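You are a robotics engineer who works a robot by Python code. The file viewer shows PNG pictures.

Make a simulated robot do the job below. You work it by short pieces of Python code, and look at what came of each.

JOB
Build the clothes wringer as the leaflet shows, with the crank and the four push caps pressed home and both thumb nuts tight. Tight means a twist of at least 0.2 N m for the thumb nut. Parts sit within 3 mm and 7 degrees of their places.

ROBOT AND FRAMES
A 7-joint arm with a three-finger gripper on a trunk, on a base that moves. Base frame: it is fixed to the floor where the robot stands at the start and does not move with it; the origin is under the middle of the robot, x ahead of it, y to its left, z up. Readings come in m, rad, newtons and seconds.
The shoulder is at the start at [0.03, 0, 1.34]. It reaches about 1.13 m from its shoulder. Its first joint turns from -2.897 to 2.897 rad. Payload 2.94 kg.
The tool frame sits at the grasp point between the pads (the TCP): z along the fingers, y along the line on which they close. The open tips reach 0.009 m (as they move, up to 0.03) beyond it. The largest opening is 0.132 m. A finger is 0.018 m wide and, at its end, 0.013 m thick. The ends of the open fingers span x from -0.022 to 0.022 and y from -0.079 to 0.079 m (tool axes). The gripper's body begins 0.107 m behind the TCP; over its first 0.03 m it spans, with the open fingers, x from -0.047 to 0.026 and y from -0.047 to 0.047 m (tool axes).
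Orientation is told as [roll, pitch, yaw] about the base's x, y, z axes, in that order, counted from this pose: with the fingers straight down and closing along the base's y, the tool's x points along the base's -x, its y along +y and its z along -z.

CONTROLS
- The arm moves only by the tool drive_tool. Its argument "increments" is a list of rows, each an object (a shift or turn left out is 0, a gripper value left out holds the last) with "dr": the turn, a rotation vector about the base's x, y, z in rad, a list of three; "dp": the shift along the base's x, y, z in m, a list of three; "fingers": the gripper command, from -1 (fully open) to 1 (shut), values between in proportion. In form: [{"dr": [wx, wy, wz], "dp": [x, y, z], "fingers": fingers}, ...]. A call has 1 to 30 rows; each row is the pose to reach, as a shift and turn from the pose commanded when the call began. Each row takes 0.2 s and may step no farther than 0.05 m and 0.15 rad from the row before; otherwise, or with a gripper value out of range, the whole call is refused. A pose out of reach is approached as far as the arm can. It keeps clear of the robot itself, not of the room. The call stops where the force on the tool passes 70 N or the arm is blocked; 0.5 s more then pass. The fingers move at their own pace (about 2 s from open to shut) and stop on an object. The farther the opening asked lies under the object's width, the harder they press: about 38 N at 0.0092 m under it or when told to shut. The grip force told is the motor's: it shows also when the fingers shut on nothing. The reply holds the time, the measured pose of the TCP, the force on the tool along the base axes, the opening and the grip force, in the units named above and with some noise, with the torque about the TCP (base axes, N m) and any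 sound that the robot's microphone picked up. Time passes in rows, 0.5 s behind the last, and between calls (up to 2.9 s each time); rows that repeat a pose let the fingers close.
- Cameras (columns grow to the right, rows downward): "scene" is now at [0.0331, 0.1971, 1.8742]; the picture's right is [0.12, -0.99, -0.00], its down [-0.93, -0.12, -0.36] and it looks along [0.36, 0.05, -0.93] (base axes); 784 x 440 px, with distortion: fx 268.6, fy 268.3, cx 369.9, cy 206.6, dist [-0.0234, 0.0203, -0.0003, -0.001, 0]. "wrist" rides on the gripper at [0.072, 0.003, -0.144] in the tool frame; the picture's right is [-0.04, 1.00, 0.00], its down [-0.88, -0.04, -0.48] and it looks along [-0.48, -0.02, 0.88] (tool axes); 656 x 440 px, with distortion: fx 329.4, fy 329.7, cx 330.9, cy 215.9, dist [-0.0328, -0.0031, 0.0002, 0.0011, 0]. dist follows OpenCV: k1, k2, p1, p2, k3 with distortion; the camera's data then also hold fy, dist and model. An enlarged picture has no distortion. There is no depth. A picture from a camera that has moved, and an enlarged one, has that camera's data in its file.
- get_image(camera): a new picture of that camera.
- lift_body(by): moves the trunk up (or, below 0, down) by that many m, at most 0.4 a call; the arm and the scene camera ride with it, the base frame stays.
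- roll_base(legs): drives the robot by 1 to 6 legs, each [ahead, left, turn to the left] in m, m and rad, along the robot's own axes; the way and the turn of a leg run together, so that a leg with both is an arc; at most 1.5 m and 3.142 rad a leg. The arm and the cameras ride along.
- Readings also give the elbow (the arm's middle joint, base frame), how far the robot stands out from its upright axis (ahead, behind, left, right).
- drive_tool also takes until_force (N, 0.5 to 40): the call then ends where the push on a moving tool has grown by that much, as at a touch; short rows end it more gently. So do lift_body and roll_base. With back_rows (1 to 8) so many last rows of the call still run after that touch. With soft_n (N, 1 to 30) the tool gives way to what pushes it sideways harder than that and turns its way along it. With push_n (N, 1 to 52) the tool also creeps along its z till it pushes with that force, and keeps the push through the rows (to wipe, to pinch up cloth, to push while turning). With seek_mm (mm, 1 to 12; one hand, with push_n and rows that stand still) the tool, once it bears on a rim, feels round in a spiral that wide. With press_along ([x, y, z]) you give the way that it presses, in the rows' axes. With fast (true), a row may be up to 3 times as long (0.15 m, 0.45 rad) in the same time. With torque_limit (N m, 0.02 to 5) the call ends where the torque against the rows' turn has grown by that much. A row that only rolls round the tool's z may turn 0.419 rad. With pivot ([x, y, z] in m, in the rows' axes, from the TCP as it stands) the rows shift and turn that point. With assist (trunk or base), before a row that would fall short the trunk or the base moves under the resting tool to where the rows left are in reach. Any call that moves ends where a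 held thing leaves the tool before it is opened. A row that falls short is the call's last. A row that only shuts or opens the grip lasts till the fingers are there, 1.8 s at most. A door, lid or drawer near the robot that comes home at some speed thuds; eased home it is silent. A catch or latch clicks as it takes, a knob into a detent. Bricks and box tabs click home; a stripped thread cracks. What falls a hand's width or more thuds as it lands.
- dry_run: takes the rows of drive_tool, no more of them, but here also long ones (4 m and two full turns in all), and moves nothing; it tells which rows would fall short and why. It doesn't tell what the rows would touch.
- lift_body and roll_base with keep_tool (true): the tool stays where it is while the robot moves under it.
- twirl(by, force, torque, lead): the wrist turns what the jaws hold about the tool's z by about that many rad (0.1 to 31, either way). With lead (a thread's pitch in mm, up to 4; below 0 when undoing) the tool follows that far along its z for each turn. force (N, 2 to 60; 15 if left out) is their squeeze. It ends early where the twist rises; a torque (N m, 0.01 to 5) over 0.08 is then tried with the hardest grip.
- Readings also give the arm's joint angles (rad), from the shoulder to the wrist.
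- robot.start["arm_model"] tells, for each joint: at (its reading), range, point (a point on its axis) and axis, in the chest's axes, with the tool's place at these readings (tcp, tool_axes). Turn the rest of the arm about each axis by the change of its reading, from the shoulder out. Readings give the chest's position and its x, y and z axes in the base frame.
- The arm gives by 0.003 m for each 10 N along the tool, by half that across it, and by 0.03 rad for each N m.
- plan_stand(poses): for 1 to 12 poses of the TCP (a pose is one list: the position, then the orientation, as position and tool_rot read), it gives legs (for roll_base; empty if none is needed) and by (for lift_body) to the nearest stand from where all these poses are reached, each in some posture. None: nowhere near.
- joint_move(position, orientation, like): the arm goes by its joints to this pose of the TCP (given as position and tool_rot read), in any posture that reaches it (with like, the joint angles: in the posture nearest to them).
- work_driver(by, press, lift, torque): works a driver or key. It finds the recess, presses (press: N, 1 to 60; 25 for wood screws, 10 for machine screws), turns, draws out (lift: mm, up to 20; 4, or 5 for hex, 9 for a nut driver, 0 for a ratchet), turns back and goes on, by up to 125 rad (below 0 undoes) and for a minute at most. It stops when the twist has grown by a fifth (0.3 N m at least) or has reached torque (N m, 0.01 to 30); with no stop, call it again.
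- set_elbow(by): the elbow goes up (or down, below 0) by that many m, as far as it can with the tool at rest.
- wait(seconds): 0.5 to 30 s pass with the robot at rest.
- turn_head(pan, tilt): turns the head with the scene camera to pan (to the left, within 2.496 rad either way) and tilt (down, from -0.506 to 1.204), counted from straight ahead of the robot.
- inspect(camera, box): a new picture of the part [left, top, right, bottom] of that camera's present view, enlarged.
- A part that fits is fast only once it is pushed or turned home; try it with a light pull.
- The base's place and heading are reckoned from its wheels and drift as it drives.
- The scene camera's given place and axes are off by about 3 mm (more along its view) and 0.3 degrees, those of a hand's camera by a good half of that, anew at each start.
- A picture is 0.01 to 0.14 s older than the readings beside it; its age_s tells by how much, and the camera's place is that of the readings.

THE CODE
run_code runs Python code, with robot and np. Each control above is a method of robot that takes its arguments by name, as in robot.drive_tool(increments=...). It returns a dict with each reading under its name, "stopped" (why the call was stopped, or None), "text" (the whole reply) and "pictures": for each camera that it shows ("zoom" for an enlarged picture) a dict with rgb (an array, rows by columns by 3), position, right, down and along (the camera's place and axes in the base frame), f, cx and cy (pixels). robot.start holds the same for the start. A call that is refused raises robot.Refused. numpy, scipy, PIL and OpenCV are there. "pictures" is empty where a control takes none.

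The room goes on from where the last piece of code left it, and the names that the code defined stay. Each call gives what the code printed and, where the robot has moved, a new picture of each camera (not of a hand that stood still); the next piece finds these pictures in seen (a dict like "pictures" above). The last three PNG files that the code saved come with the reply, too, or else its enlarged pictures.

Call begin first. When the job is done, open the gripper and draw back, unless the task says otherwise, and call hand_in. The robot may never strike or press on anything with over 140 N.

Request:
begin()

```text
The code runs in /workdir/runs/start0.
clock: 0.0
position: [0.5238, -0.1249, 1.1938]
tool_rot: [0.0, 0.001, -0.001]
wrist_force: [-1.2, 0.9, 0.6]
wrist_torque: [0.03, 0.01, -0.01]
gripper_width: 0.132
gripper_force: 0.1
joint angles: [0.251, 0.127, 0.436, 1.792, 0.002, 0.782, -0.251]
elbow: [0.2054, -0.0463, 1.7286]
trunk travel left (down, up): [-0.404, 0.136]
robot x, y, heading: [-0.0012, -0.0043, -0.001]
stands out: [0.585, 0.27, 0.28, 0.27]
chest position: [0.0044, -0.0004, 1.3388]
chest axes: [[1.0, 0.0, -0.004], [0.0, 1.0, -0.0001], [0.004, 0.0001, 1.0]]
head pan, tilt: [0.126, 1.201]
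at 0 s; pictures: scene, wrist
```

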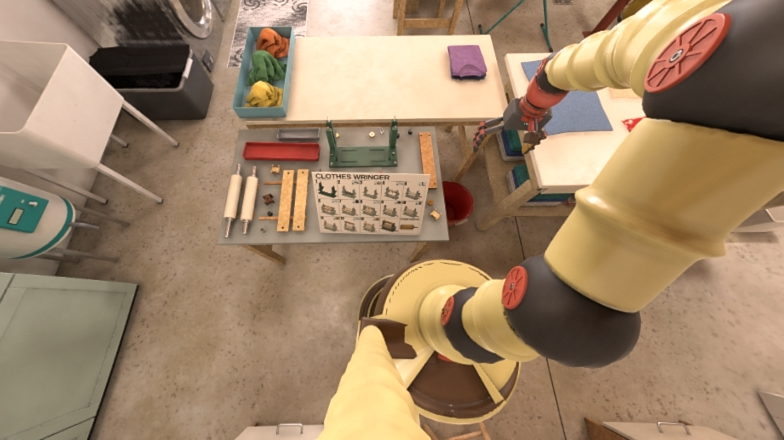

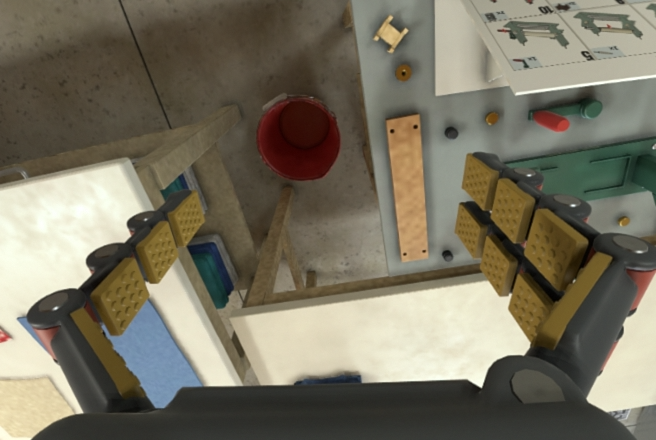

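```python
print(robot.start.keys())
print(robot.start['arm_model'])
r=robot.inspect(camera='scene', box=[305,165,435,240])
print(r['text'])
r=robot.inspect(camera='scene', box=[215,115,335,245])
r=robot.inspect(camera='scene', box=[315,110,455,190])
```

```text
dict_keys(['stopped', 'text', 'clock', 'position', 'tool_rot', 'wrist_force', 'wrist_torque', 'gripper_width', 'gripper_force', 'joint angles', 'elbow', 'trunk travel left (down, up)', 'robot x, y, heading', 'stands out', 'chest position', 'chest axes', 'head pan, tilt', 'pictures', 'arm_model'])
{'at': [0.25063, 0.12706, 0.43651, 1.79263, 0.00087, 0.78243, -0.25133], 'range': [[-2.86234, 2.86234], [-1.46608, 2.05949], [-0.45379, 1.65806], [0.03491, 2.56563], [-2.86234, 2.86234], [-2.00713, 2.00713], [-3.00197, 3.00197]], 'point': [[0.0253, -0.0001, -0.1768], [0.0246, -0.0001, 0.0012], [0.0512, -0.0072, 0.2231], [0.2003, -0.0455, 0.3905], [0.3195, -0.076, 0.327], [0.5126, -0.1252, 0.1293], [0.5131, -0.1252, 0.0593]], 'axis': [[0.004, 0.0001, -1.0], [0.248, 0.9688, 0.0011], [0.248, 0.9688, 0.0011], [0.248, 0.9688, 0.0011], [0.6879, -0.1753, -0.7043], [0.2486, 0.9686, 0.0017], [0.007, 0.0, -1.0]], 'slides': [False, False, False, False, False, False, False], 'tcp': [0.5145, -0.1252, -0.1387], 'tool_axes': [[-1.0, 0.0, -0.007], [0.0, 1.0, 0.0], [0.007, 0.0, -1.0]]}
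5.89 times; it has an f, cx and cy of its own
at 0 s; pictures: 002_zoom.png, 003_zoom.png, 004_zoom.png
```

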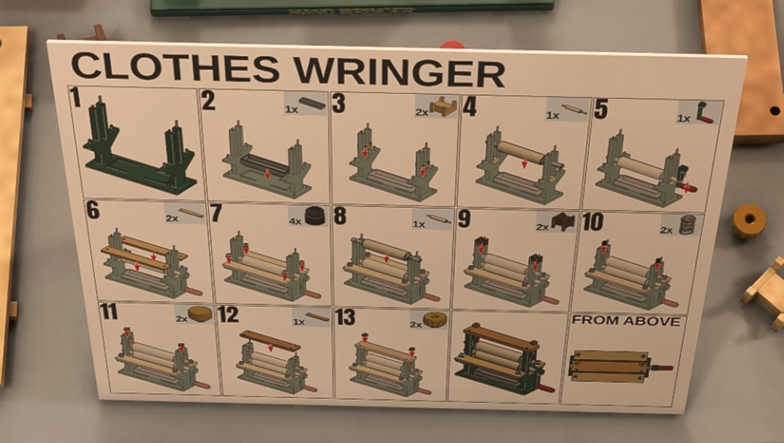

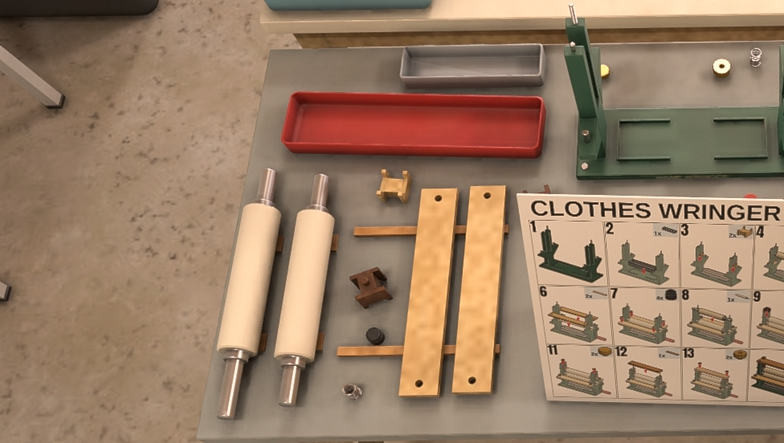

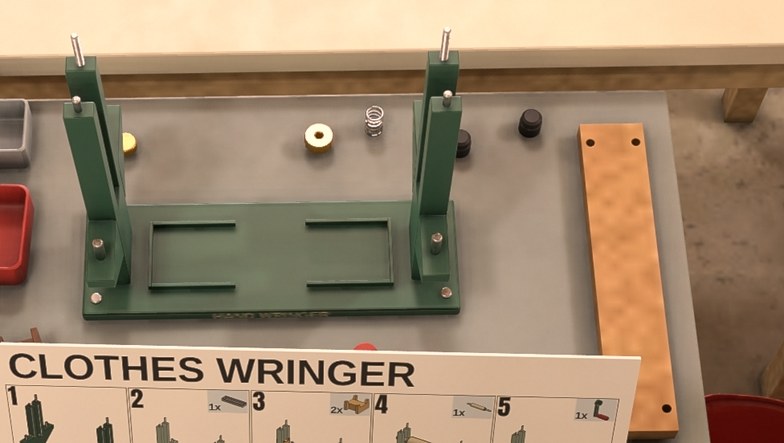

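```python
import os
from PIL import Image
import cv2
def save(rgb,name):
    Image.fromarray(np.asarray(rgb).astype(np.uint8)).save(name)
r=robot.inspect(camera='scene', box=[312,176,375,212]); print(r['text'])
p=r['pictures']['zoom']; print({k:(v if k!='rgb' else v.shape) for k,v in p.items()})
r=robot.inspect(camera='scene', box=[365,178,430,214])
r=robot.inspect(camera='scene', box=[340,200,425,238])
print({k:(v if k!='rgb' else v.shape) for k,v in robot.start['pictures']['wrist'].items()})
print({k:(v if k!='rgb' else v.shape) for k,v in robot.start['pictures']['scene'].items()})
```

```text
12.30 times; it has an f, cx and cy of its own
{'position': array([0.0331, 0.1971, 1.8742]), 'right': array([ 1.249e-01, -9.922e-01, -4.000e-04]), 'down': array([-0.9262, -0.1165, -0.3586]), 'along': array([ 0.3558,  0.0452, -0.9335]), 'f': 3304.8, 'cx': 716.6, 'cy': 377.1, 'age_s': 0.027, 'rgb': (443, 784, 3)}
{'position': array([ 0.4513, -0.1211,  1.3398]), 'right': array([ 4.350e-02,  9.991e-01, -4.000e-04]), 'down': array([ 0.8795, -0.0381,  0.4743]), 'along': array([ 0.4739, -0.021 , -0.8804]), 'f': 329.4, 'cx': 330.9, 'cy': 215.9, 'fy': 329.7, 'dist': array([-0.0328, -0.0031,  0.0002,  0.0011,  0.    ]), 'model': 'radial', 'age_s': 0.032, 'rgb': (440, 656, 3)}
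{'position': array([0.0331, 0.1971, 1.8742]), 'right': array([ 1.249e-01, -9.922e-01, -4.000e-04]), 'down': array([-0.9262, -0.1165, -0.3586]), 'along': array([ 0.3558,  0.0452, -0.9335]), 'f': 268.6, 'cx': 369.9, 'cy': 206.6, 'fy': 268.3, 'dist': array([-0.0234,  0.0203, -0.0003, -0.001 ,  0.    ]), 'model': 'radial', 'age_s': 0.027, 'rgb': (440, 784, 3)}
at 0 s; pictures: 005_zoom.png, 006_zoom.png, 007_zoom.png
```

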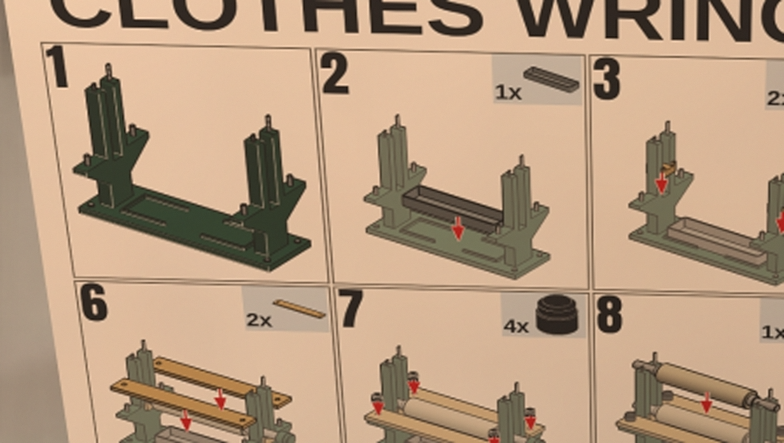

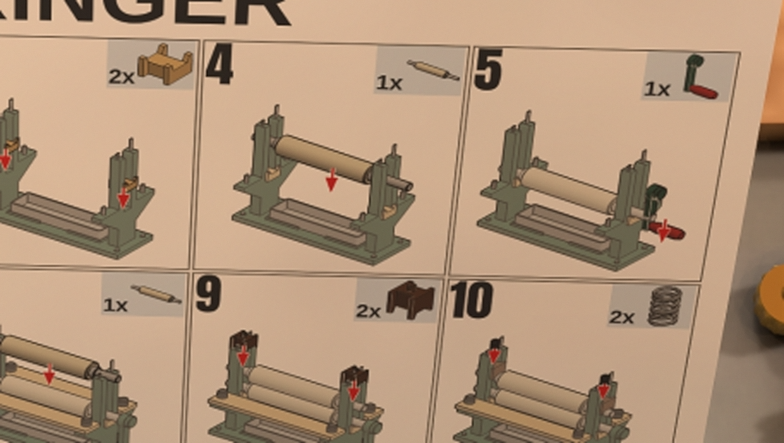

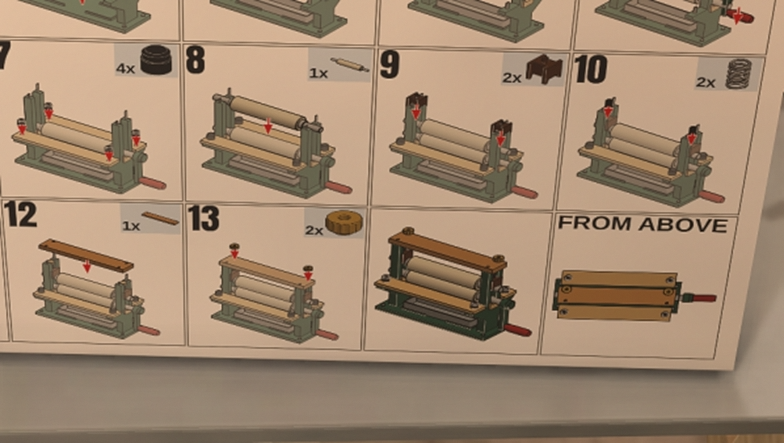

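```python
import time
from scipy.spatial.transform import Rotation as Rot
np.set_printoptions(precision=4, suppress=True, linewidth=150)
def ray(p,u,v):
    f=p['f']; fy=p.get('fy',f)
    if 'dist' in p:
        K=np.array([[f,0,p['cx']],[0,fy,p['cy']],[0,0,1.]])
        xy=cv2.undistortPoints(np.array([[[u,v]]],dtype=np.float64),K,np.array(p['dist'],dtype=float))[0,0]
    else:
        xy=[(u-p['cx'])/f,(v-p['cy'])/fy]
    d=np.array(p['right'])*xy[0]+np.array(p['down'])*xy[1]+np.array(p['along'])
    return np.array(p['position'],float), d/np.linalg.norm(d)
def onz(p,u,v,z):
    o,d=ray(p,u,v); return o+d*(z-o[2])/d[2]
def onplane(p,u,v,ax,val):
    o,d=ray(p,u,v); return o+d*(val-o[ax])/d[ax]
def tri(*obs):
    A=np.zeros((3,3)); b=np.zeros(3); rs=[]
    for p,u,v in obs:
        o,d=ray(p,u,v); M=np.eye(3)-np.outer(d,d); A+=M; b+=M@o; rs.append((o,M))
    X=np.linalg.solve(A,b)
    return X, np.array([np.linalg.norm(M@(X-o)) for o,M in rs])
def proj(p,X):
    X=np.atleast_2d(np.array(X,float))-np.array(p['position'])
    x=X@np.array(p['right']); y=X@np.array(p['down']); z=X@np.array(p['along'])
    x=x/z; y=y/z
    f=p['f']; fy=p.get('fy',f)
    if 'dist' in p:
        k1,k2,p1,p2,k3=p['dist']; r2=x*x+y*y; rad=1+k1*r2+k2*r2**2+k3*r2**3
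        x,y=x*rad+2*p1*x*y+p2*(r2+2*x*x), y*rad+p1*(r2+2*y*y)+2*p2*x*y
    return np.stack([x*f+p['cx'],y*fy+p['cy']],1)
S0=robot.start['pictures']['scene']; W0=robot.start['pictures']['wrist']
z=robot.inspect(camera='scene', box=[315,110,455,190])['pictures']['zoom']
print(tri((z,530,122),(W0,448,256)))
print(tri((z,591,143),(W0,424,252)))
print(tri((z,636,142),(W0,403,254)))
print(tri((z,667,408),(W0,391,130)))
print(tri((z,667,91),(W0,388,275)))
```

```text
(array([0.8587, 0.1036, 0.783 ]), array([0.0028, 0.0028]))
(array([0.8388, 0.0499, 0.7914]), array([0.0014, 0.0014]))
(array([0.8485, 0.0098, 0.7841]), array([0.0027, 0.0027]))
(array([ 0.5901, -0.0265,  0.7916]), array([0.0015, 0.0015]))
(array([ 0.9128, -0.0168,  0.773 ]), array([0.0046, 0.0046]))
at 0 s; pictures: 008_zoom.png
```

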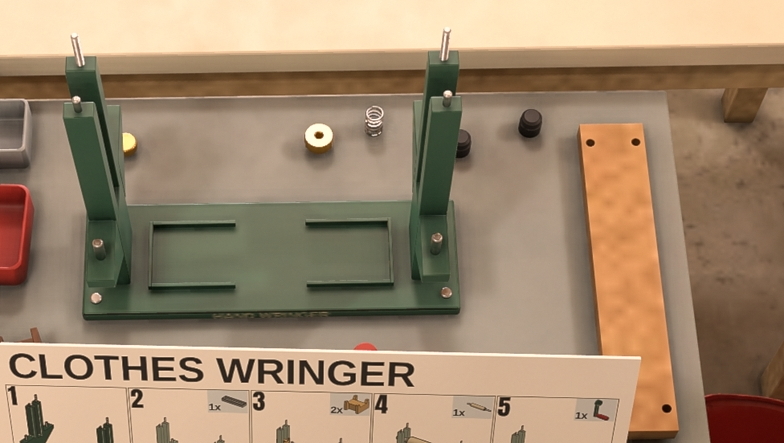

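```python
for n,(u,v) in dict(nl=(217,244),nr=(448,239),fl=(239,128),fr=(435,126),roll1=(233,200),roll2=(250,200),b1=(286,200),b2=(301,200),red=(281,151),grey=(298,134),frame=(363,157),top=(428,160)).items():
    print(n,onz(S0,u,v,0.775))
z=robot.inspect(camera='wrist', box=[420,0,656,160])['pictures']['zoom']
z2=robot.inspect(camera='scene', box=[330,220,530,340])['pictures']['zoom']
print('leaf top right',tri((S0,430,174),(W0,516,95)))
```

```text
nl [0.2059 0.8631 0.775 ]
nr [ 0.3482 -0.0935  0.775 ]
fl [0.7861 0.947  0.775 ]
fr [ 0.919  -0.0174  0.775 ]
roll1 [0.4073 0.8575 0.775 ]
roll2 [0.4168 0.7822 0.775 ]
b1 [0.4368 0.6231 0.775 ]
b2 [0.4451 0.557  0.775 ]
red [0.6816 0.707  0.775 ]
grey [0.787  0.6478 0.775 ]
frame [0.6972 0.314  0.775 ]
top [0.7195 0.0083 0.775 ]
leaf top right (array([0.5017, 0.0426, 1.033 ]), array([0.0008, 0.0008]))
at 0 s; pictures: 009_zoom.png, 010_zoom.png
```

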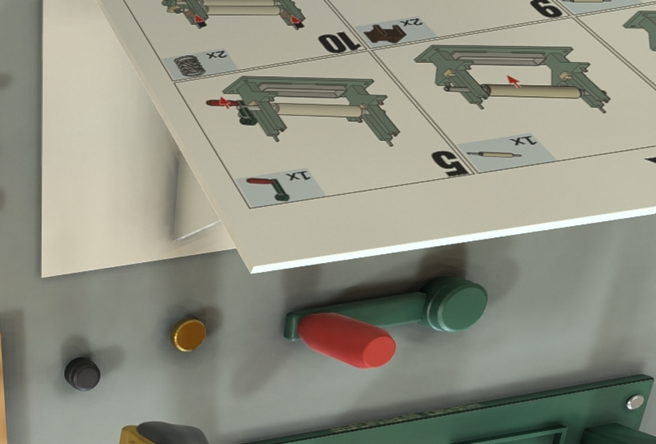

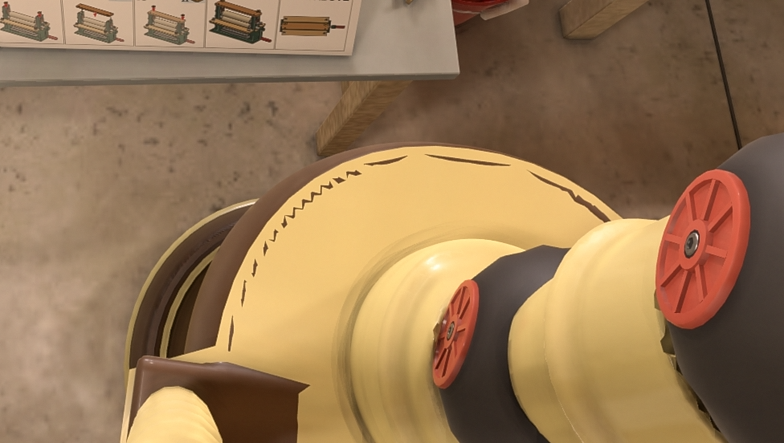

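```python
r=robot.roll_base(legs=[[0,0,0.147],[0.0,0.26,0]])
print(r['text'])
r=robot.turn_head(pan=0.0,tilt=1.1)
print(r['text'])
```

```text
clock: 3.1
position: [0.4998, 0.2147, 1.1953]
tool_rot: [-0.001, 0.003, 0.15]
wrist_force: [0.1, 0.8, -0.6]
wrist_torque: [-0.01, 0.0, -0.01]
gripper_width: 0.132
gripper_force: 0.1
joint angles: [0.25, 0.127, 0.436, 1.792, 0.0, 0.784, -0.25]
elbow: [0.1753, 0.2477, 1.7283]
trunk travel left (down, up): [-0.404, 0.136]
robot x, y, heading: [-0.0388, 0.2592, 0.149]
stands out: [0.585, 0.274, 0.281, 0.27]
chest position: [-0.0317, 0.2611, 1.3393]
chest axes: [[0.9887, 0.1498, -0.004], [-0.1498, 0.9887, -0.0006], [0.0039, 0.0012, 1.0]]
head pan, tilt: [0.126, 1.201]
clock: 4.2
position: [0.4997, 0.2131, 1.1949]
tool_rot: [0.001, 0.003, 0.15]
wrist_force: [-0.6, 0.2, 0.1]
wrist_torque: [0.0, -0.01, 0.0]
gripper_width: 0.132
gripper_force: 0.0
joint angles: [0.25, 0.127, 0.436, 1.792, 0.0, 0.784, -0.25]
elbow: [0.1753, 0.2477, 1.7283]
trunk travel left (down, up): [-0.404, 0.136]
robot x, y, heading: [-0.0387, 0.2589, 0.149]
stands out: [0.585, 0.274, 0.272, 0.27]
chest position: [-0.0318, 0.2592, 1.3393]
chest axes: [[0.9887, 0.1496, -0.004], [-0.1496, 0.9887, -0.0001], [0.004, 0.0007, 1.0]]
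head pan, tilt: [-0.002, 1.1]
at 4 s; pictures: scene, wrist
```

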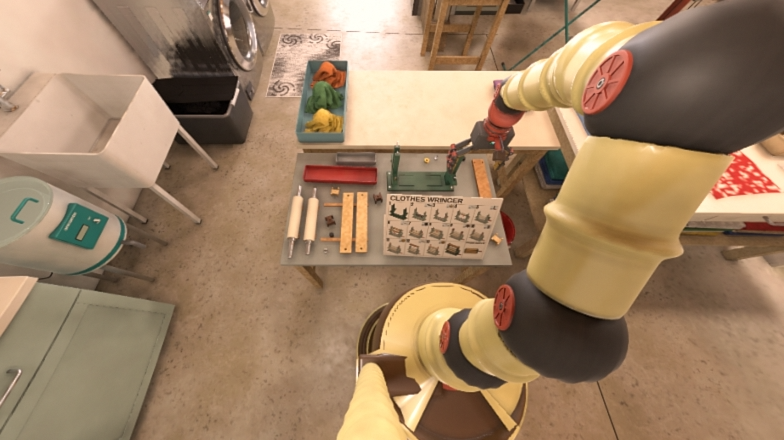

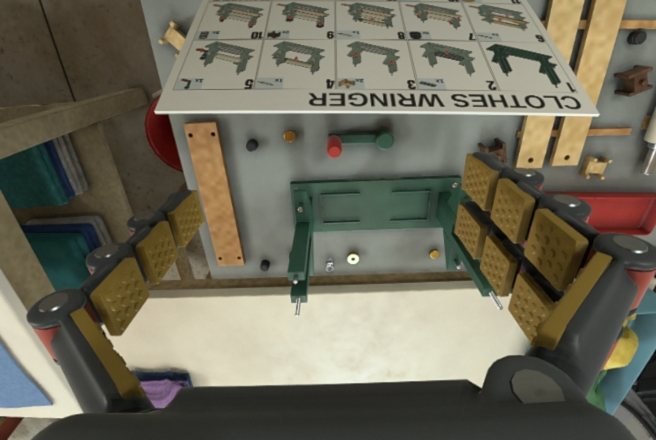

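```python
lib = r'''
import numpy as np, cv2, time, pickle
from PIL import Image, ImageDraw
from scipy.spatial.transform import Rotation as Rot
R0=np.diag([-1.,1.,-1.])
def Rz(a): return Rot.from_euler('z',a).as_matrix()
def Ry(a): return Rot.from_euler('y',a).as_matrix()
def Rx(a): return Rot.from_euler('x',a).as_matrix()
D=np.pi/180
class G: pass
g=G(); g.psi=0.149; g.org=np.zeros(3); g.last=None; g.fing=-1.0; g.cmd=None
def b2t(p): return Rz(-g.psi)@(np.array(p,float)-g.org)
def t2b(p): return Rz(g.psi)@np.array(p,float)+g.org
def vb2t(v): return Rz(-g.psi)@np.array(v,float)
def vt2b(v): return Rz(g.psi)@np.array(v,float)
def rpy2R(r): return Rot.from_euler('xyz',r).as_matrix()@R0
def R2rpy(R): return Rot.from_matrix(R@R0.T).as_euler('xyz')
def ori(yaw=0,pitch=0,roll=0):
    # degrees, in T frame
    return rpy2R([roll*D,pitch*D,yaw*D])
def pose(r=None):
    r=r or g.last
    return b2t(r['position']), Rz(-g.psi)@rpy2R(r['tool_rot'])
def force(r=None):
    r=r or g.last
    return vb2t(r['wrist_force']), vb2t(r['wrist_torque'])
def sounds(r):
    known=('clock','position','tool_rot','wrist_force','wrist_torque','gripper_width','gripper_force','joint angles','elbow','trunk travel','robot x','stands out','chest','head pan')
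    return [l for l in r['text'].split('\n') if l.strip() and not l.startswith(known)]
def rep(r=None,tag=''):
    r=r or g.last
    p,R=pose(r); F,Tq=force(r)
    print(tag,'t=%.1f'%r['clock'],'p',np.round(p,4),'rpy',np.round(R2rpy(R)/D,1),'F',np.round(F,1),'T',np.round(Tq,2),'w %.4f f %.1f'%(r['gripper_width'],r['gripper_force']), ('STOP:'+str(r['stopped'])) if r['stopped'] else '', ' | '.join(sounds(r)))
def picT(p):
    q=dict(p); q['position']=b2t(p['position'])
    for k in ('right','down','along'): q[k]=vb2t(p[k])
    return q
def w2f(w): return float(np.clip(1-2*w/0.132,-1,1))
'''
open('lib1.py','w').write(lib); exec(lib)
r=robot.wait(seconds=0.5); g.last=r
print({k:v for k,v in r.items() if k not in('text','pictures')})
ps=[]
for i in range(6):
    r=robot.get_image(camera='wrist'); 
    if i==0: print(r.keys(), r['text'])
    ps.append(r['pictures']['wrist']['position'])
print(np.array(ps))
```

```text
{'stopped': None, 'clock': 4.7, 'position': [0.4997, 0.2132, 1.1949], 'tool_rot': [0.001, 0.003, 0.15], 'wrist_force': [-1.2, -0.6, -0.9], 'mean force': [-0.05, 0.07, 0.24], 'wrist_torque': [-0.03, 0.0, 0.02], 'gripper_width': 0.132, 'gripper_force': 0.1, 'joint angles': [0.25, 0.127, 0.436, 1.792, 0.0, 0.784, -0.25], 'elbow': [0.1753, 0.2477, 1.7283], 'trunk travel left (down, up)': [-0.404, 0.136], 'robot x, y, heading': [-0.0387, 0.259, 0.149], 'stands out': [0.585, 0.274, 0.272, 0.27], 'chest position': [-0.0318, 0.2593, 1.3393], 'chest axes': [[0.9887, 0.1496, -0.004], [-0.1497, 0.9887, -0.0001], [0.004, 0.0007, 1.0]], 'head pan, tilt': [-0.002, 1.1]}
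dict_keys(['stopped', 'text', 'taken', 'pictures']) taken
[[0.4264 0.2054 1.3392]
 [0.4264 0.2054 1.3392]
 [0.4264 0.2054 1.3392]
 [0.4264 0.2054 1.3392]
 [0.4264 0.2054 1.3392]
 [0.4264 0.2054 1.3392]]
at 5 s; pictures: scene, wrist
```

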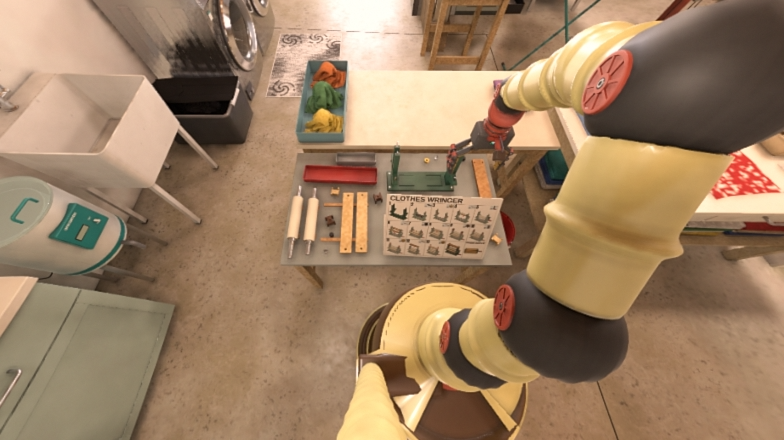

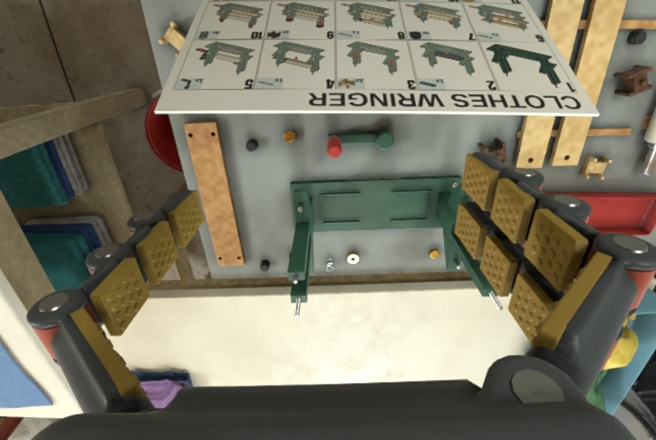

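```python
lib = r'''
def drive(rows,**kw):
    r=robot.drive_tool(increments=rows,**kw); g.last=r
    return r
def mkrow(dp,drv,f=None):
    d={'dp':[float(x) for x in vt2b(dp)],'dr':[float(x) for x in vt2b(drv)]}
    if f is not None: d['fingers']=float(f)
    return d
def rel(dp=(0,0,0),dr=(0,0,0),f=None,step=0.035,rstep=0.11,hold=0,quiet=False,ease=True,**kw):
    dp=np.array(dp,float); dr=np.array(dr,float)
    n=int(max(1,np.ceil(np.linalg.norm(dp)/step),np.ceil(np.linalg.norm(dr)/rstep)))
    if f is not None: g.fing=f
    ss=list(np.arange(1,n+1)/n)
    if ease and n>=3:
        ss=[0.4/n]+ss[:-1]+[1-0.4/n,1.0]
    ss+= [1.0]*hold
    s0=0.0
    while ss:
        ch=ss[:30]; ss=ss[30:]
        r=drive([mkrow(dp*(s-s0),dr*(s-s0),f) for s in ch],**kw)
        s0=ch[-1]
        if r['stopped']: break
    if not quiet or r['stopped']: rep(r)
    return r
def go(p=None,R=None,f=None,fine=0,quiet=False,**kw):
    p0,Rc=pose()
    p=p0 if p is None else np.array(p,float); R=Rc if R is None else R
    r=rel(p-p0,Rot.from_matrix(R@Rc.T).as_rotvec(),f=f,quiet=True,**kw)
    for i in range(fine):
        if r['stopped']: break
        p0,Rc=pose(); e=p-p0; er=Rot.from_matrix(R@Rc.T).as_rotvec()
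        if np.linalg.norm(e)<0.0003 and np.linalg.norm(er)<0.003: break
        r=rel(e,er,quiet=True,hold=1)
    if not quiet and not r['stopped']: rep(r)
    return r
def dry(p,R):
    p0,Rc=pose()
    r=robot.dry_run(increments=[mkrow(np.array(p)-p0,Rot.from_matrix(R@Rc.T).as_rotvec())])
    return r['text']
def grip(w=None,f=None,n=1,quiet=False):
    f=w2f(w) if f is None else f
    g.fing=f
    r=drive([{'fingers':float(f)}]*n)
    if not quiet: rep(r)
    return r
def wait(s=0.5):
    r=robot.wait(seconds=s); g.last=r; return r
def mf(s=0.6):
    return vb2t(wait(s)['mean force'])
def snap(cam='wrist'):
    return picT(robot.get_image(camera=cam)['pictures'][cam])
def zoom(box,cam='wrist'):
    return picT(robot.inspect(camera=cam,box=[int(round(b)) for b in box])['pictures']['zoom'])
def zoomat(X,half=55,cam='wrist',p=None):
    p=p or snap(cam)
    u,v=proj(p,X)[0]; H,W=p['rgb'].shape[:2]
    hv=half*H/W
    u=np.clip(u,half,W-half); v=np.clip(v,hv,H-hv)
    return zoom([u-half,v-hv,u+half,v+hv],cam)
def save(im,name,rot=False,scale=1):
    im=np.asarray(im['rgb'] if isinstance(im,dict) else im).astype(np.uint8)
    if rot: im=im[::-1,::-1]
    if scale!=1: im=cv2.resize(im,None,fx=scale,fy=scale,interpolation=cv2.INTER_CUBIC)
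    Image.fromarray(np.ascontiguousarray(im)).save(name)
def mosaic(ims,name,cols=2,rot=False):
    ims=[np.asarray(i['rgb'] if isinstance(i,dict) else i).astype(np.uint8) for i in ims]
    if rot: ims=[i[::-1,::-1] for i in ims]
    h=max(i.shape[0] for i in ims); w=max(i.shape[1] for i in ims)
    rows=(len(ims)+cols-1)//cols
    M=np.zeros((rows*h,cols*w,3),np.uint8)
    for k,i in enumerate(ims):
        M[(k//cols)*h:(k//cols)*h+i.shape[0],(k%cols)*w:(k%cols)*w+i.shape[1]]=i
    Image.fromarray(M).save(name)
'''
open('lib2.py','w').write(lib); exec(lib)
rep()
print(dry([0.34,0.14,1.12],ori(0,0,0)))
print(dry([0.36,0.14,1.10],ori(0,-15,0)))
```

```text
t=4.7 p [0.5258 0.1367 1.1949] rpy [0.1 0.2 0.1] F [-1.3 -0.4 -0.9] T [-0.03  0.    0.02] w 0.1320 f 0.1  mean force: [-0.05, 0.07, 0.24]
every row is in reach
every row is in reach
at 5 s; pictures: scene, wrist
```

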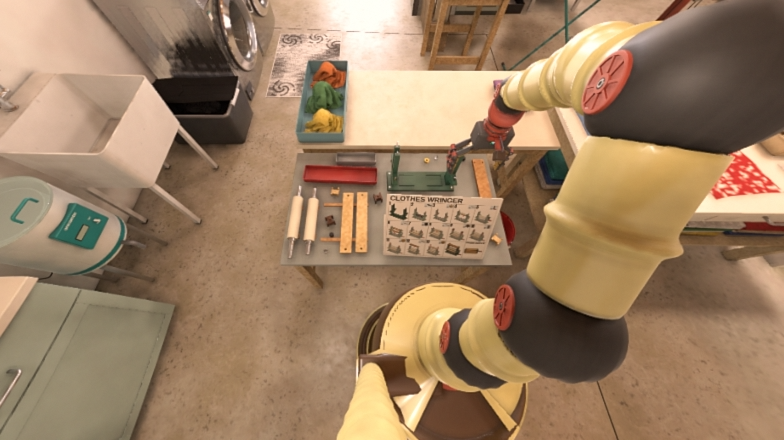

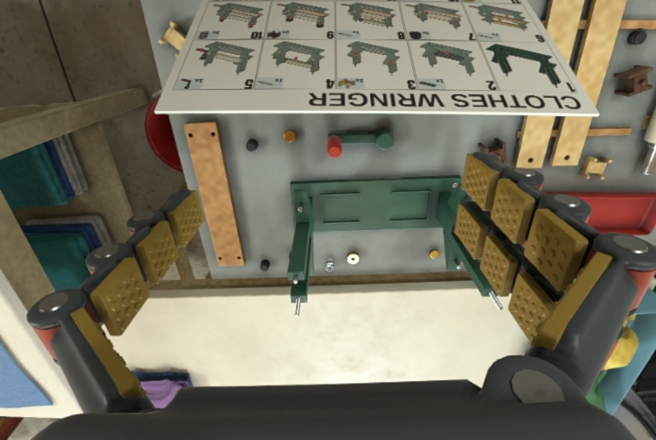

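```python
go([0.36,0.17,1.10],ori(0,0,0))
w=snap(); save(w,'w.png',rot=True)
```

```text
t=7.3 p [0.3582 0.1699 1.1007] rpy [0.1 0.2 0.1] F [ 0.4 -0.4 -0.5] T [ 0.01 -0.    0.01] w 0.1320 f 0.1  joints allow a turn about the tool's z of: [3.142, -2.618]
at 7 s; pictures: scene, wrist, w.png
```

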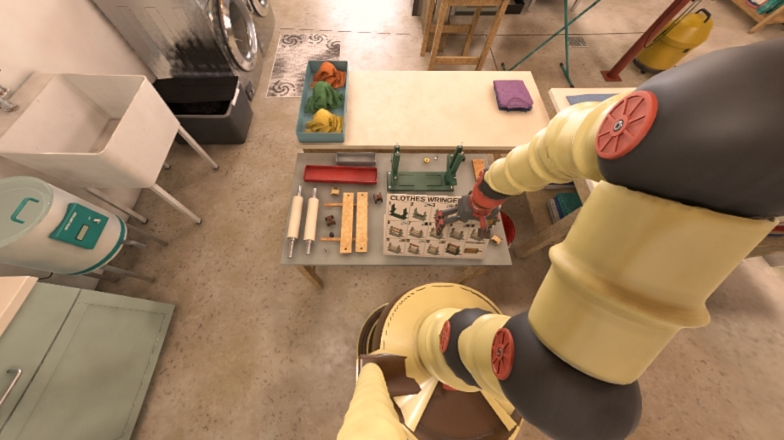

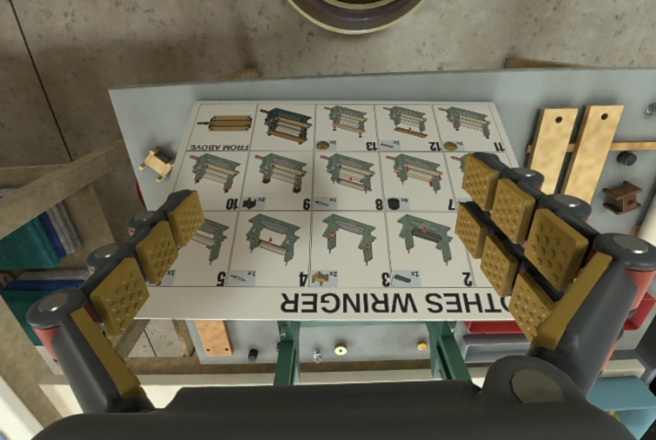

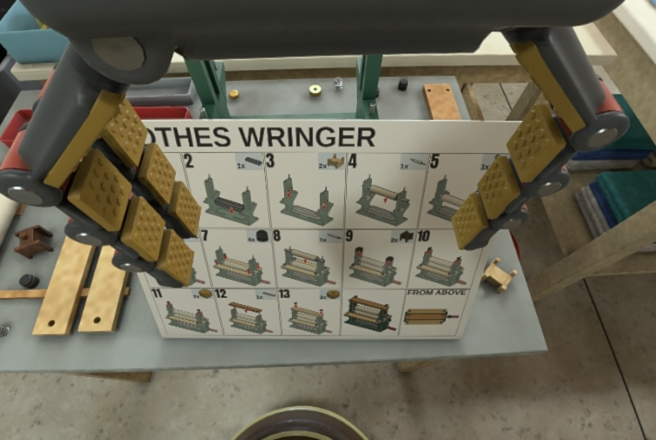

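```python
def pz(u,v,h=52): return zoom([u-h,v-h*0.72,u+h,v+h*0.72])
a=[pz(428,248,56),pz(350,248,56),pz(272,248,56),pz(415,182,44),pz(348,182,44),pz(280,182,44)]
mosaic(a,'a.png',rot=True)
b=[pz(215,182,44),pz(465,128,38),pz(405,128,38),pz(345,128,38),pz(285,128,38),pz(222,128,38)]
mosaic(b,'b.png',rot=True)
```

```text
at 7 s; pictures: a.png, b.png
```

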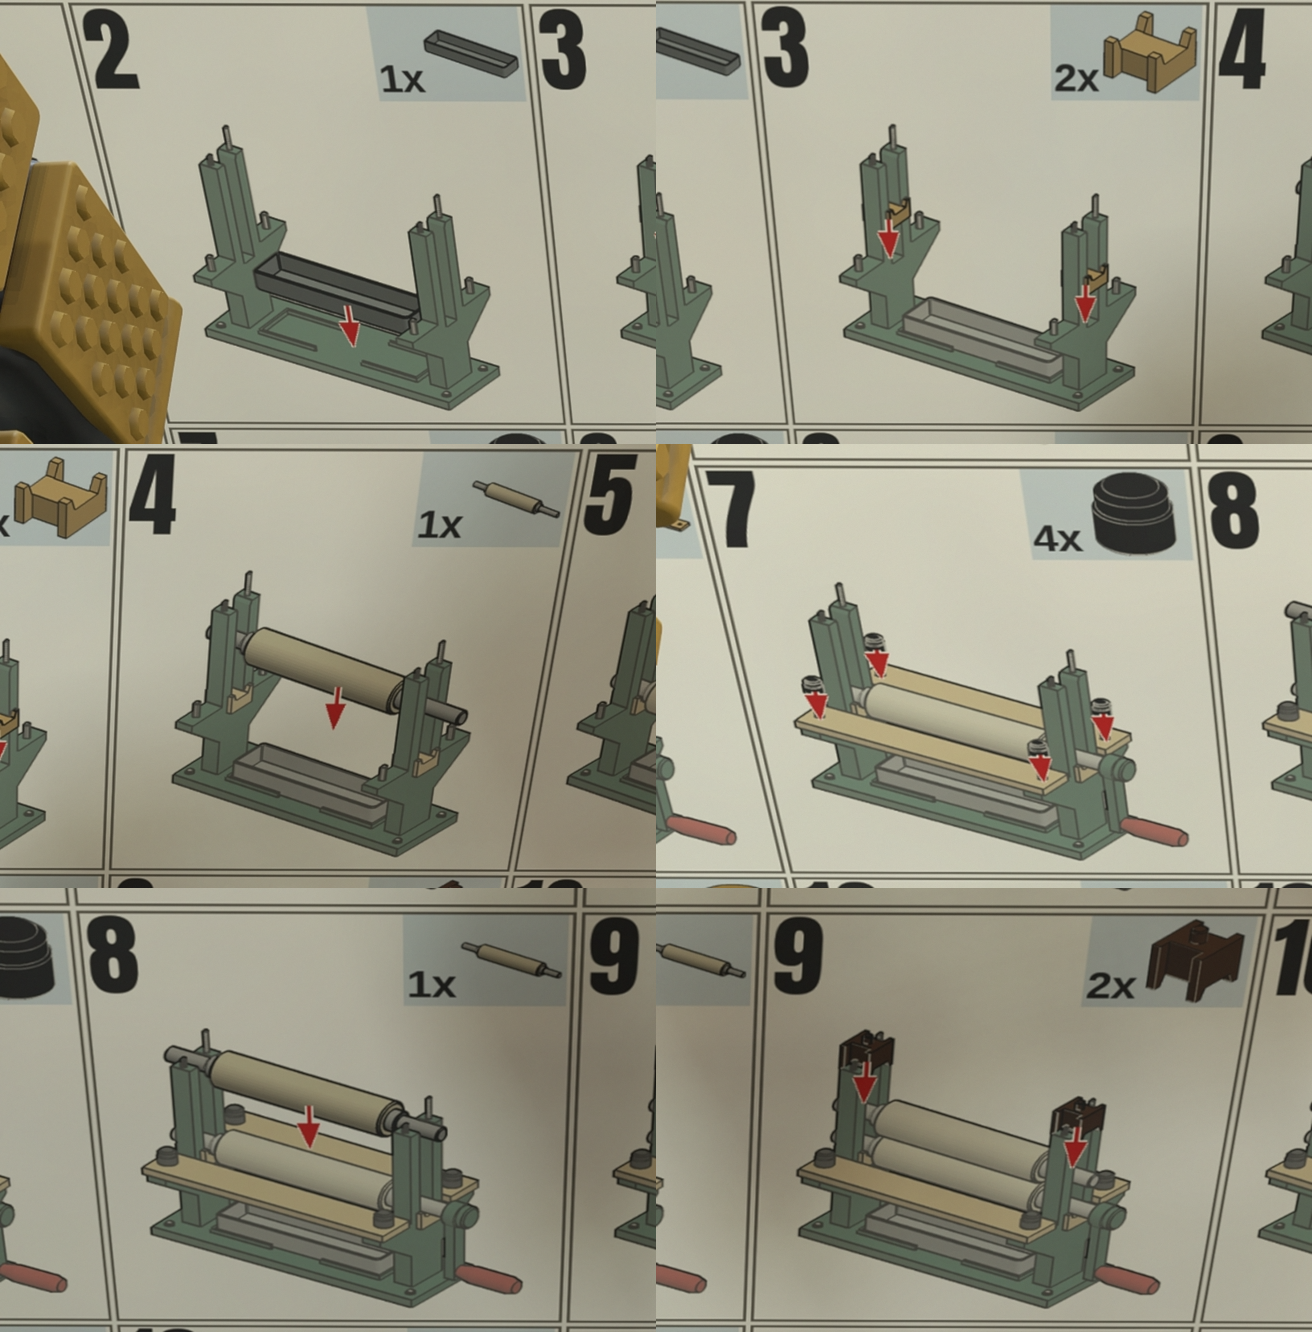

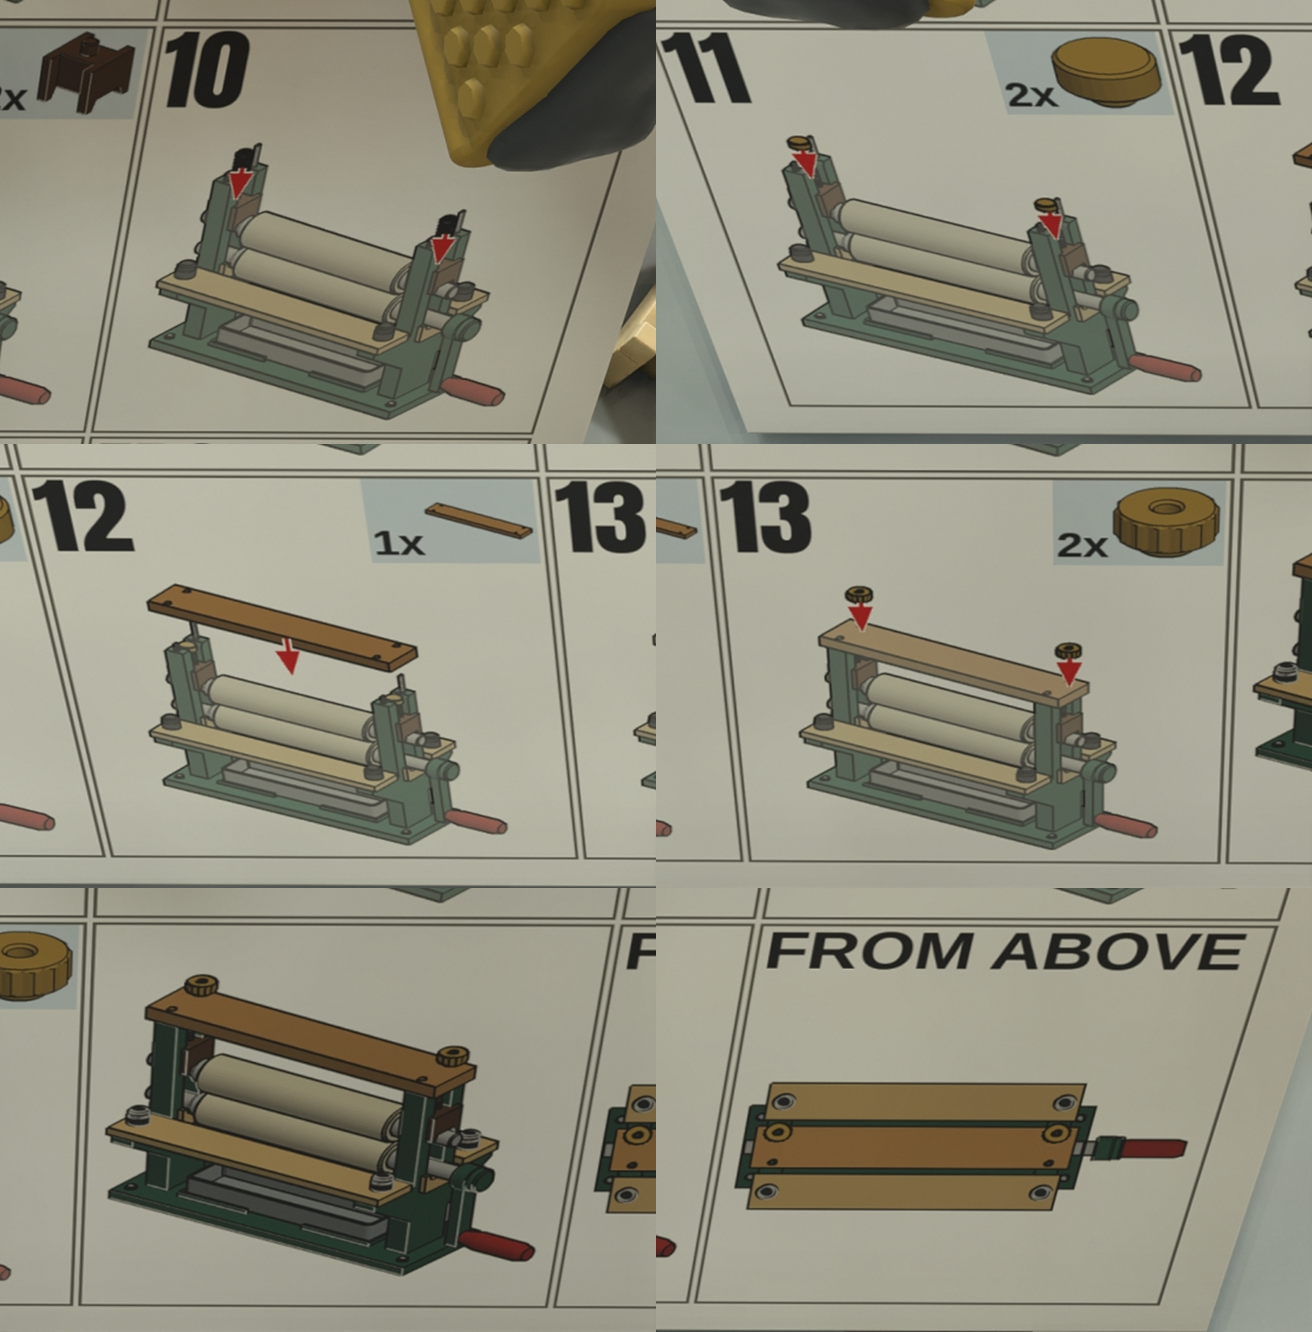

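```python
go([0.36,0.05,1.10],ori(0,0,0))
w=snap(); save(w,'w.png',rot=False)
a=[zoomat([0.455,0.02,0.96],56,p=w)]
go([0.34,0.29,1.10],ori(0,0,0))
w=snap()
a.append(zoomat([0.41,0.33,0.885],50,p=w))
mosaic(a,'a.png',rot=True)
```

```text
t=9.6 p [0.3613 0.0506 1.0986] rpy [-0.1 -0.3  0. ] F [ 0.   0.2 -0.4] T [ 0.01 -0.03 -0.02] w 0.1320 f 0.1  joints allow a turn about the tool's z of: [3.491, -2.443]
 t=12.5 p [0.3389 0.2908 1.1029] rpy [ 0.2  0.3 -0.1] F [ 0.6  0.3 -1.1] T [ 0.04 -0.04 -0.01] w 0.1320 f 0.2  joints allow a turn about the tool's z of: [2.793, -2.967]
at 13 s; pictures: scene, wrist, w.png, a.png
```

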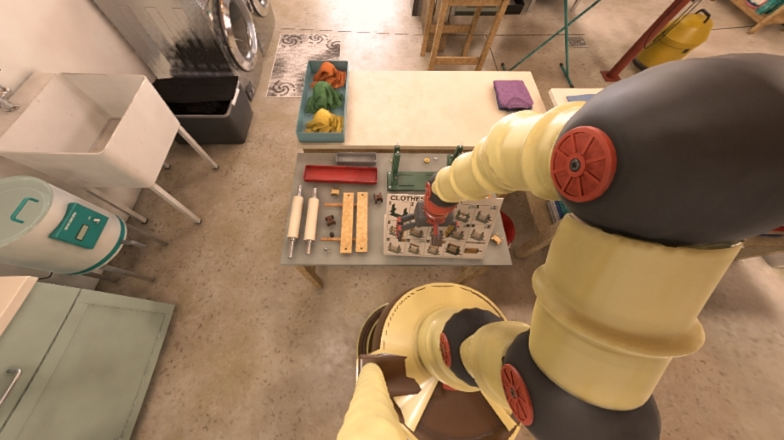

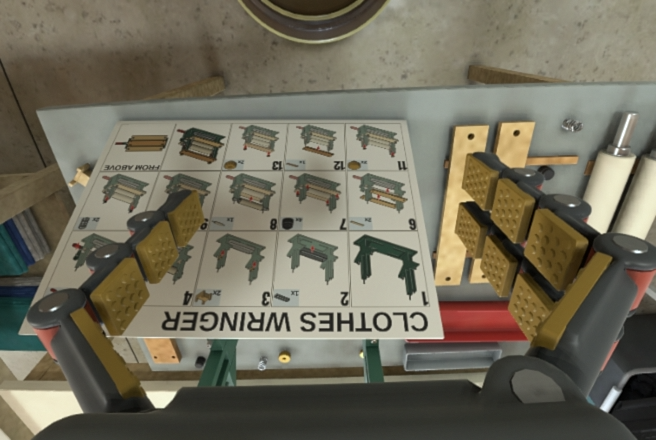

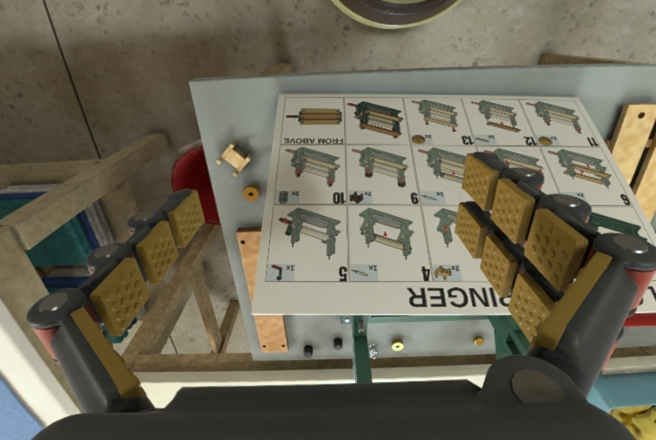

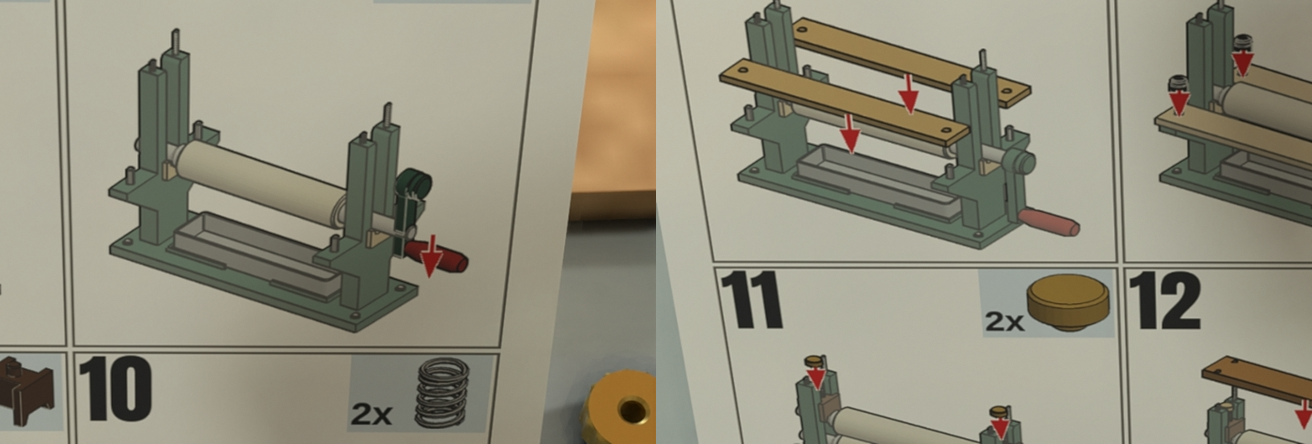

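```python
go([0.40,0.55,1.10],ori(0,0,0))
go([0.42,0.58,0.98],ori(0,0,0))
V={}
V['L1']=snap()
V['L1z']=zoom([190,0,470,188])
V['L1y']=zoom([190,150,470,338])
```

```text
t=15.1 p [0.3994 0.5485 1.1008] rpy [-0.3 -0.3 -0.1] F [ 0.6 -0.2 -0.1] T [ 0.01 -0.    0.03] w 0.1320 f 0.0  joints allow a turn about the tool's z of: [2.269, -3.665]
 t=16.7 p [0.4186 0.5812 0.9778] rpy [-0.1 -0.1  0.4] F [-0.2 -0.2  0.3] T [ 0.02 -0.    0.01] w 0.1320 f 0.0  joints allow a turn about the tool's z of: [2.269, -3.665]
at 17 s; pictures: scene, wrist, 050_zoom.png, 051_zoom.png
```

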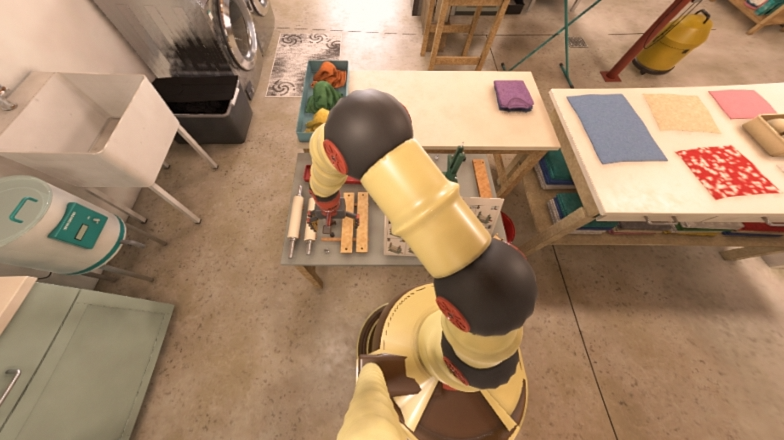

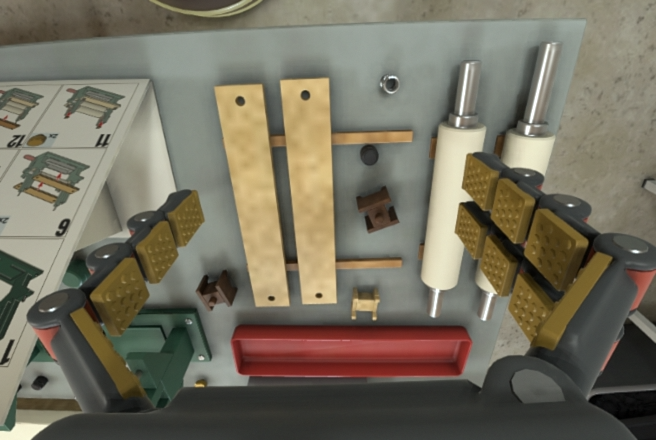

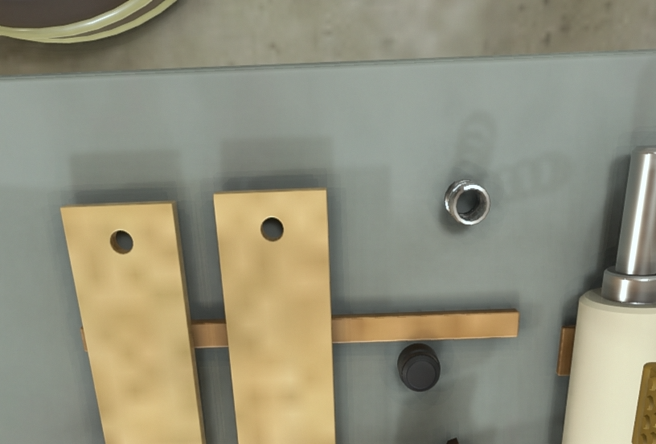

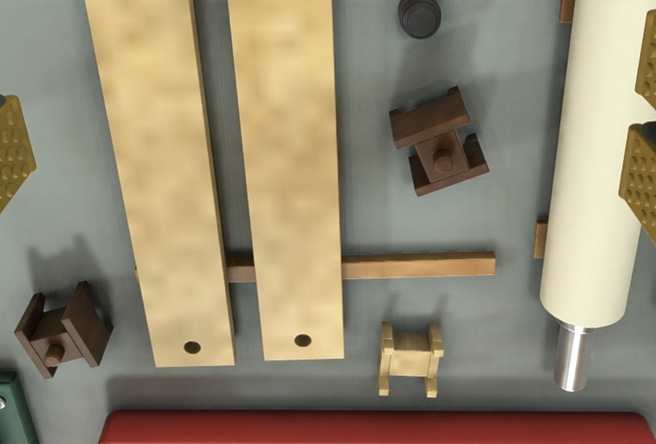

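```python
holes0=[onz(V['L1'],u,v,0.795) for u,v in [(240,101),(305,95),(271,299),(319,296)]]
print(np.array(holes0))
def findhole(z,X):
    im=z['rgb'].astype(np.float32); gr=cv2.GaussianBlur(im[...,0],(0,0),1.0)
    u,v=proj(z,X)[0]
    bg=np.percentile(gr[max(0,int(v)-70):int(v)+70,max(0,int(u)-70):int(u)+70],70)
    m=(gr<bg*0.78).astype(np.uint8)
    cs,_=cv2.findContours(m,cv2.RETR_LIST,cv2.CHAIN_APPROX_NONE)
    best=None
    for c in cs:
        if len(c)<30: continue
        (cx,cy),(a,b),t=cv2.fitEllipse(c); A=cv2.contourArea(c)
        if abs(A/(np.pi*a*b/4)-1)>0.08 or max(a,b)>130 or min(a,b)<15: continue
        d=np.hypot(cx-u,cy-v)
        if best is None or d<best[0]: best=(d,cx,cy,a,b)
    return best
CAL=[]
def calview(holes):
    wait(0.5)
    w=snap(); P,R=pose(); ims=[]
    for i,X in enumerate(holes):
        u,v=proj(w,X)[0]
        if not(20<u<636 and 15<v<370): continue
        z=zoomat(X,55,p=w); b=findhole(z,X)
        if b and b[0]<80:
            CAL.append(dict(i=i,cam={k:z[k] for k in z if k!='rgb'},uv=b[1:3],P=P,R=R,ab=b[3:],view=g.last['clock']))
            im=z['rgb'].copy(); cv2.drawMarker(im,(int(b[1]),int(b[2])),(255,0,0)); 
            c=im[max(0,int(b[2])-60):int(b[2])+60,max(0,int(b[1])-60):int(b[1])+60]; ims.append(c)
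    return ims
ims=calview(holes0)
for yaw,pit,rol,P in [(-45,0,0,[0.45,0.58,1.0]),(-90,0,0,[0.50,0.60,1.0]),(-135,0,0,[0.56,0.58,1.0]),(-180,0,0,[0.58,0.53,1.0])]:
    R=ori(yaw,pit,rol); t=dry(P,R)
    if 'every row' not in t: print(t); continue
    go(P,R); ims+=calview(holes0)
print(len(CAL)); mosaic(ims,'a.png',cols=8)
```

```text
[[0.3955 0.496  0.795 ]
 [0.3927 0.5586 0.795 ]
 [0.6441 0.4949 0.795 ]
 [0.6411 0.5581 0.795 ]]
 t=19.4 p [0.4499 0.58   1.0011] rpy [ -0.2   0.1 -45.1] F [ 0.5 -0.1 -0.3] T [-0.01  0.04 -0.02] w 0.1320 f 0.0  joints allow a turn about the tool's z of: [1.571, -4.363]
 t=22.4 p [0.5021 0.5992 0.9994] rpy [  0.   -0.2 -90. ] F [-0.6 -0.1  0.4] T [ 0.   -0.05 -0.02] w 0.1320 f 0.1  joints allow a turn about the tool's z of: [0.698, -5.061]
 t=25.3 p [0.5618 0.5804 1.0001] rpy [   0.2   -0.1 -135.2] F [0.6 0.2 0.9] T [0.   0.01 0.  ] w 0.1320 f 0.0  joints allow a turn about the tool's z of: [0.0, -5.76]
would fall short: row 1 (row 1: joint 7 at its end (1 is at the shoulder); short by 0.038 m and 0.611 rad; another posture of the arm reaches the last pose; with assist the robot looks for a place from which the rows are in reach)
15
at 26 s; pictures: scene, wrist, a.png
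```

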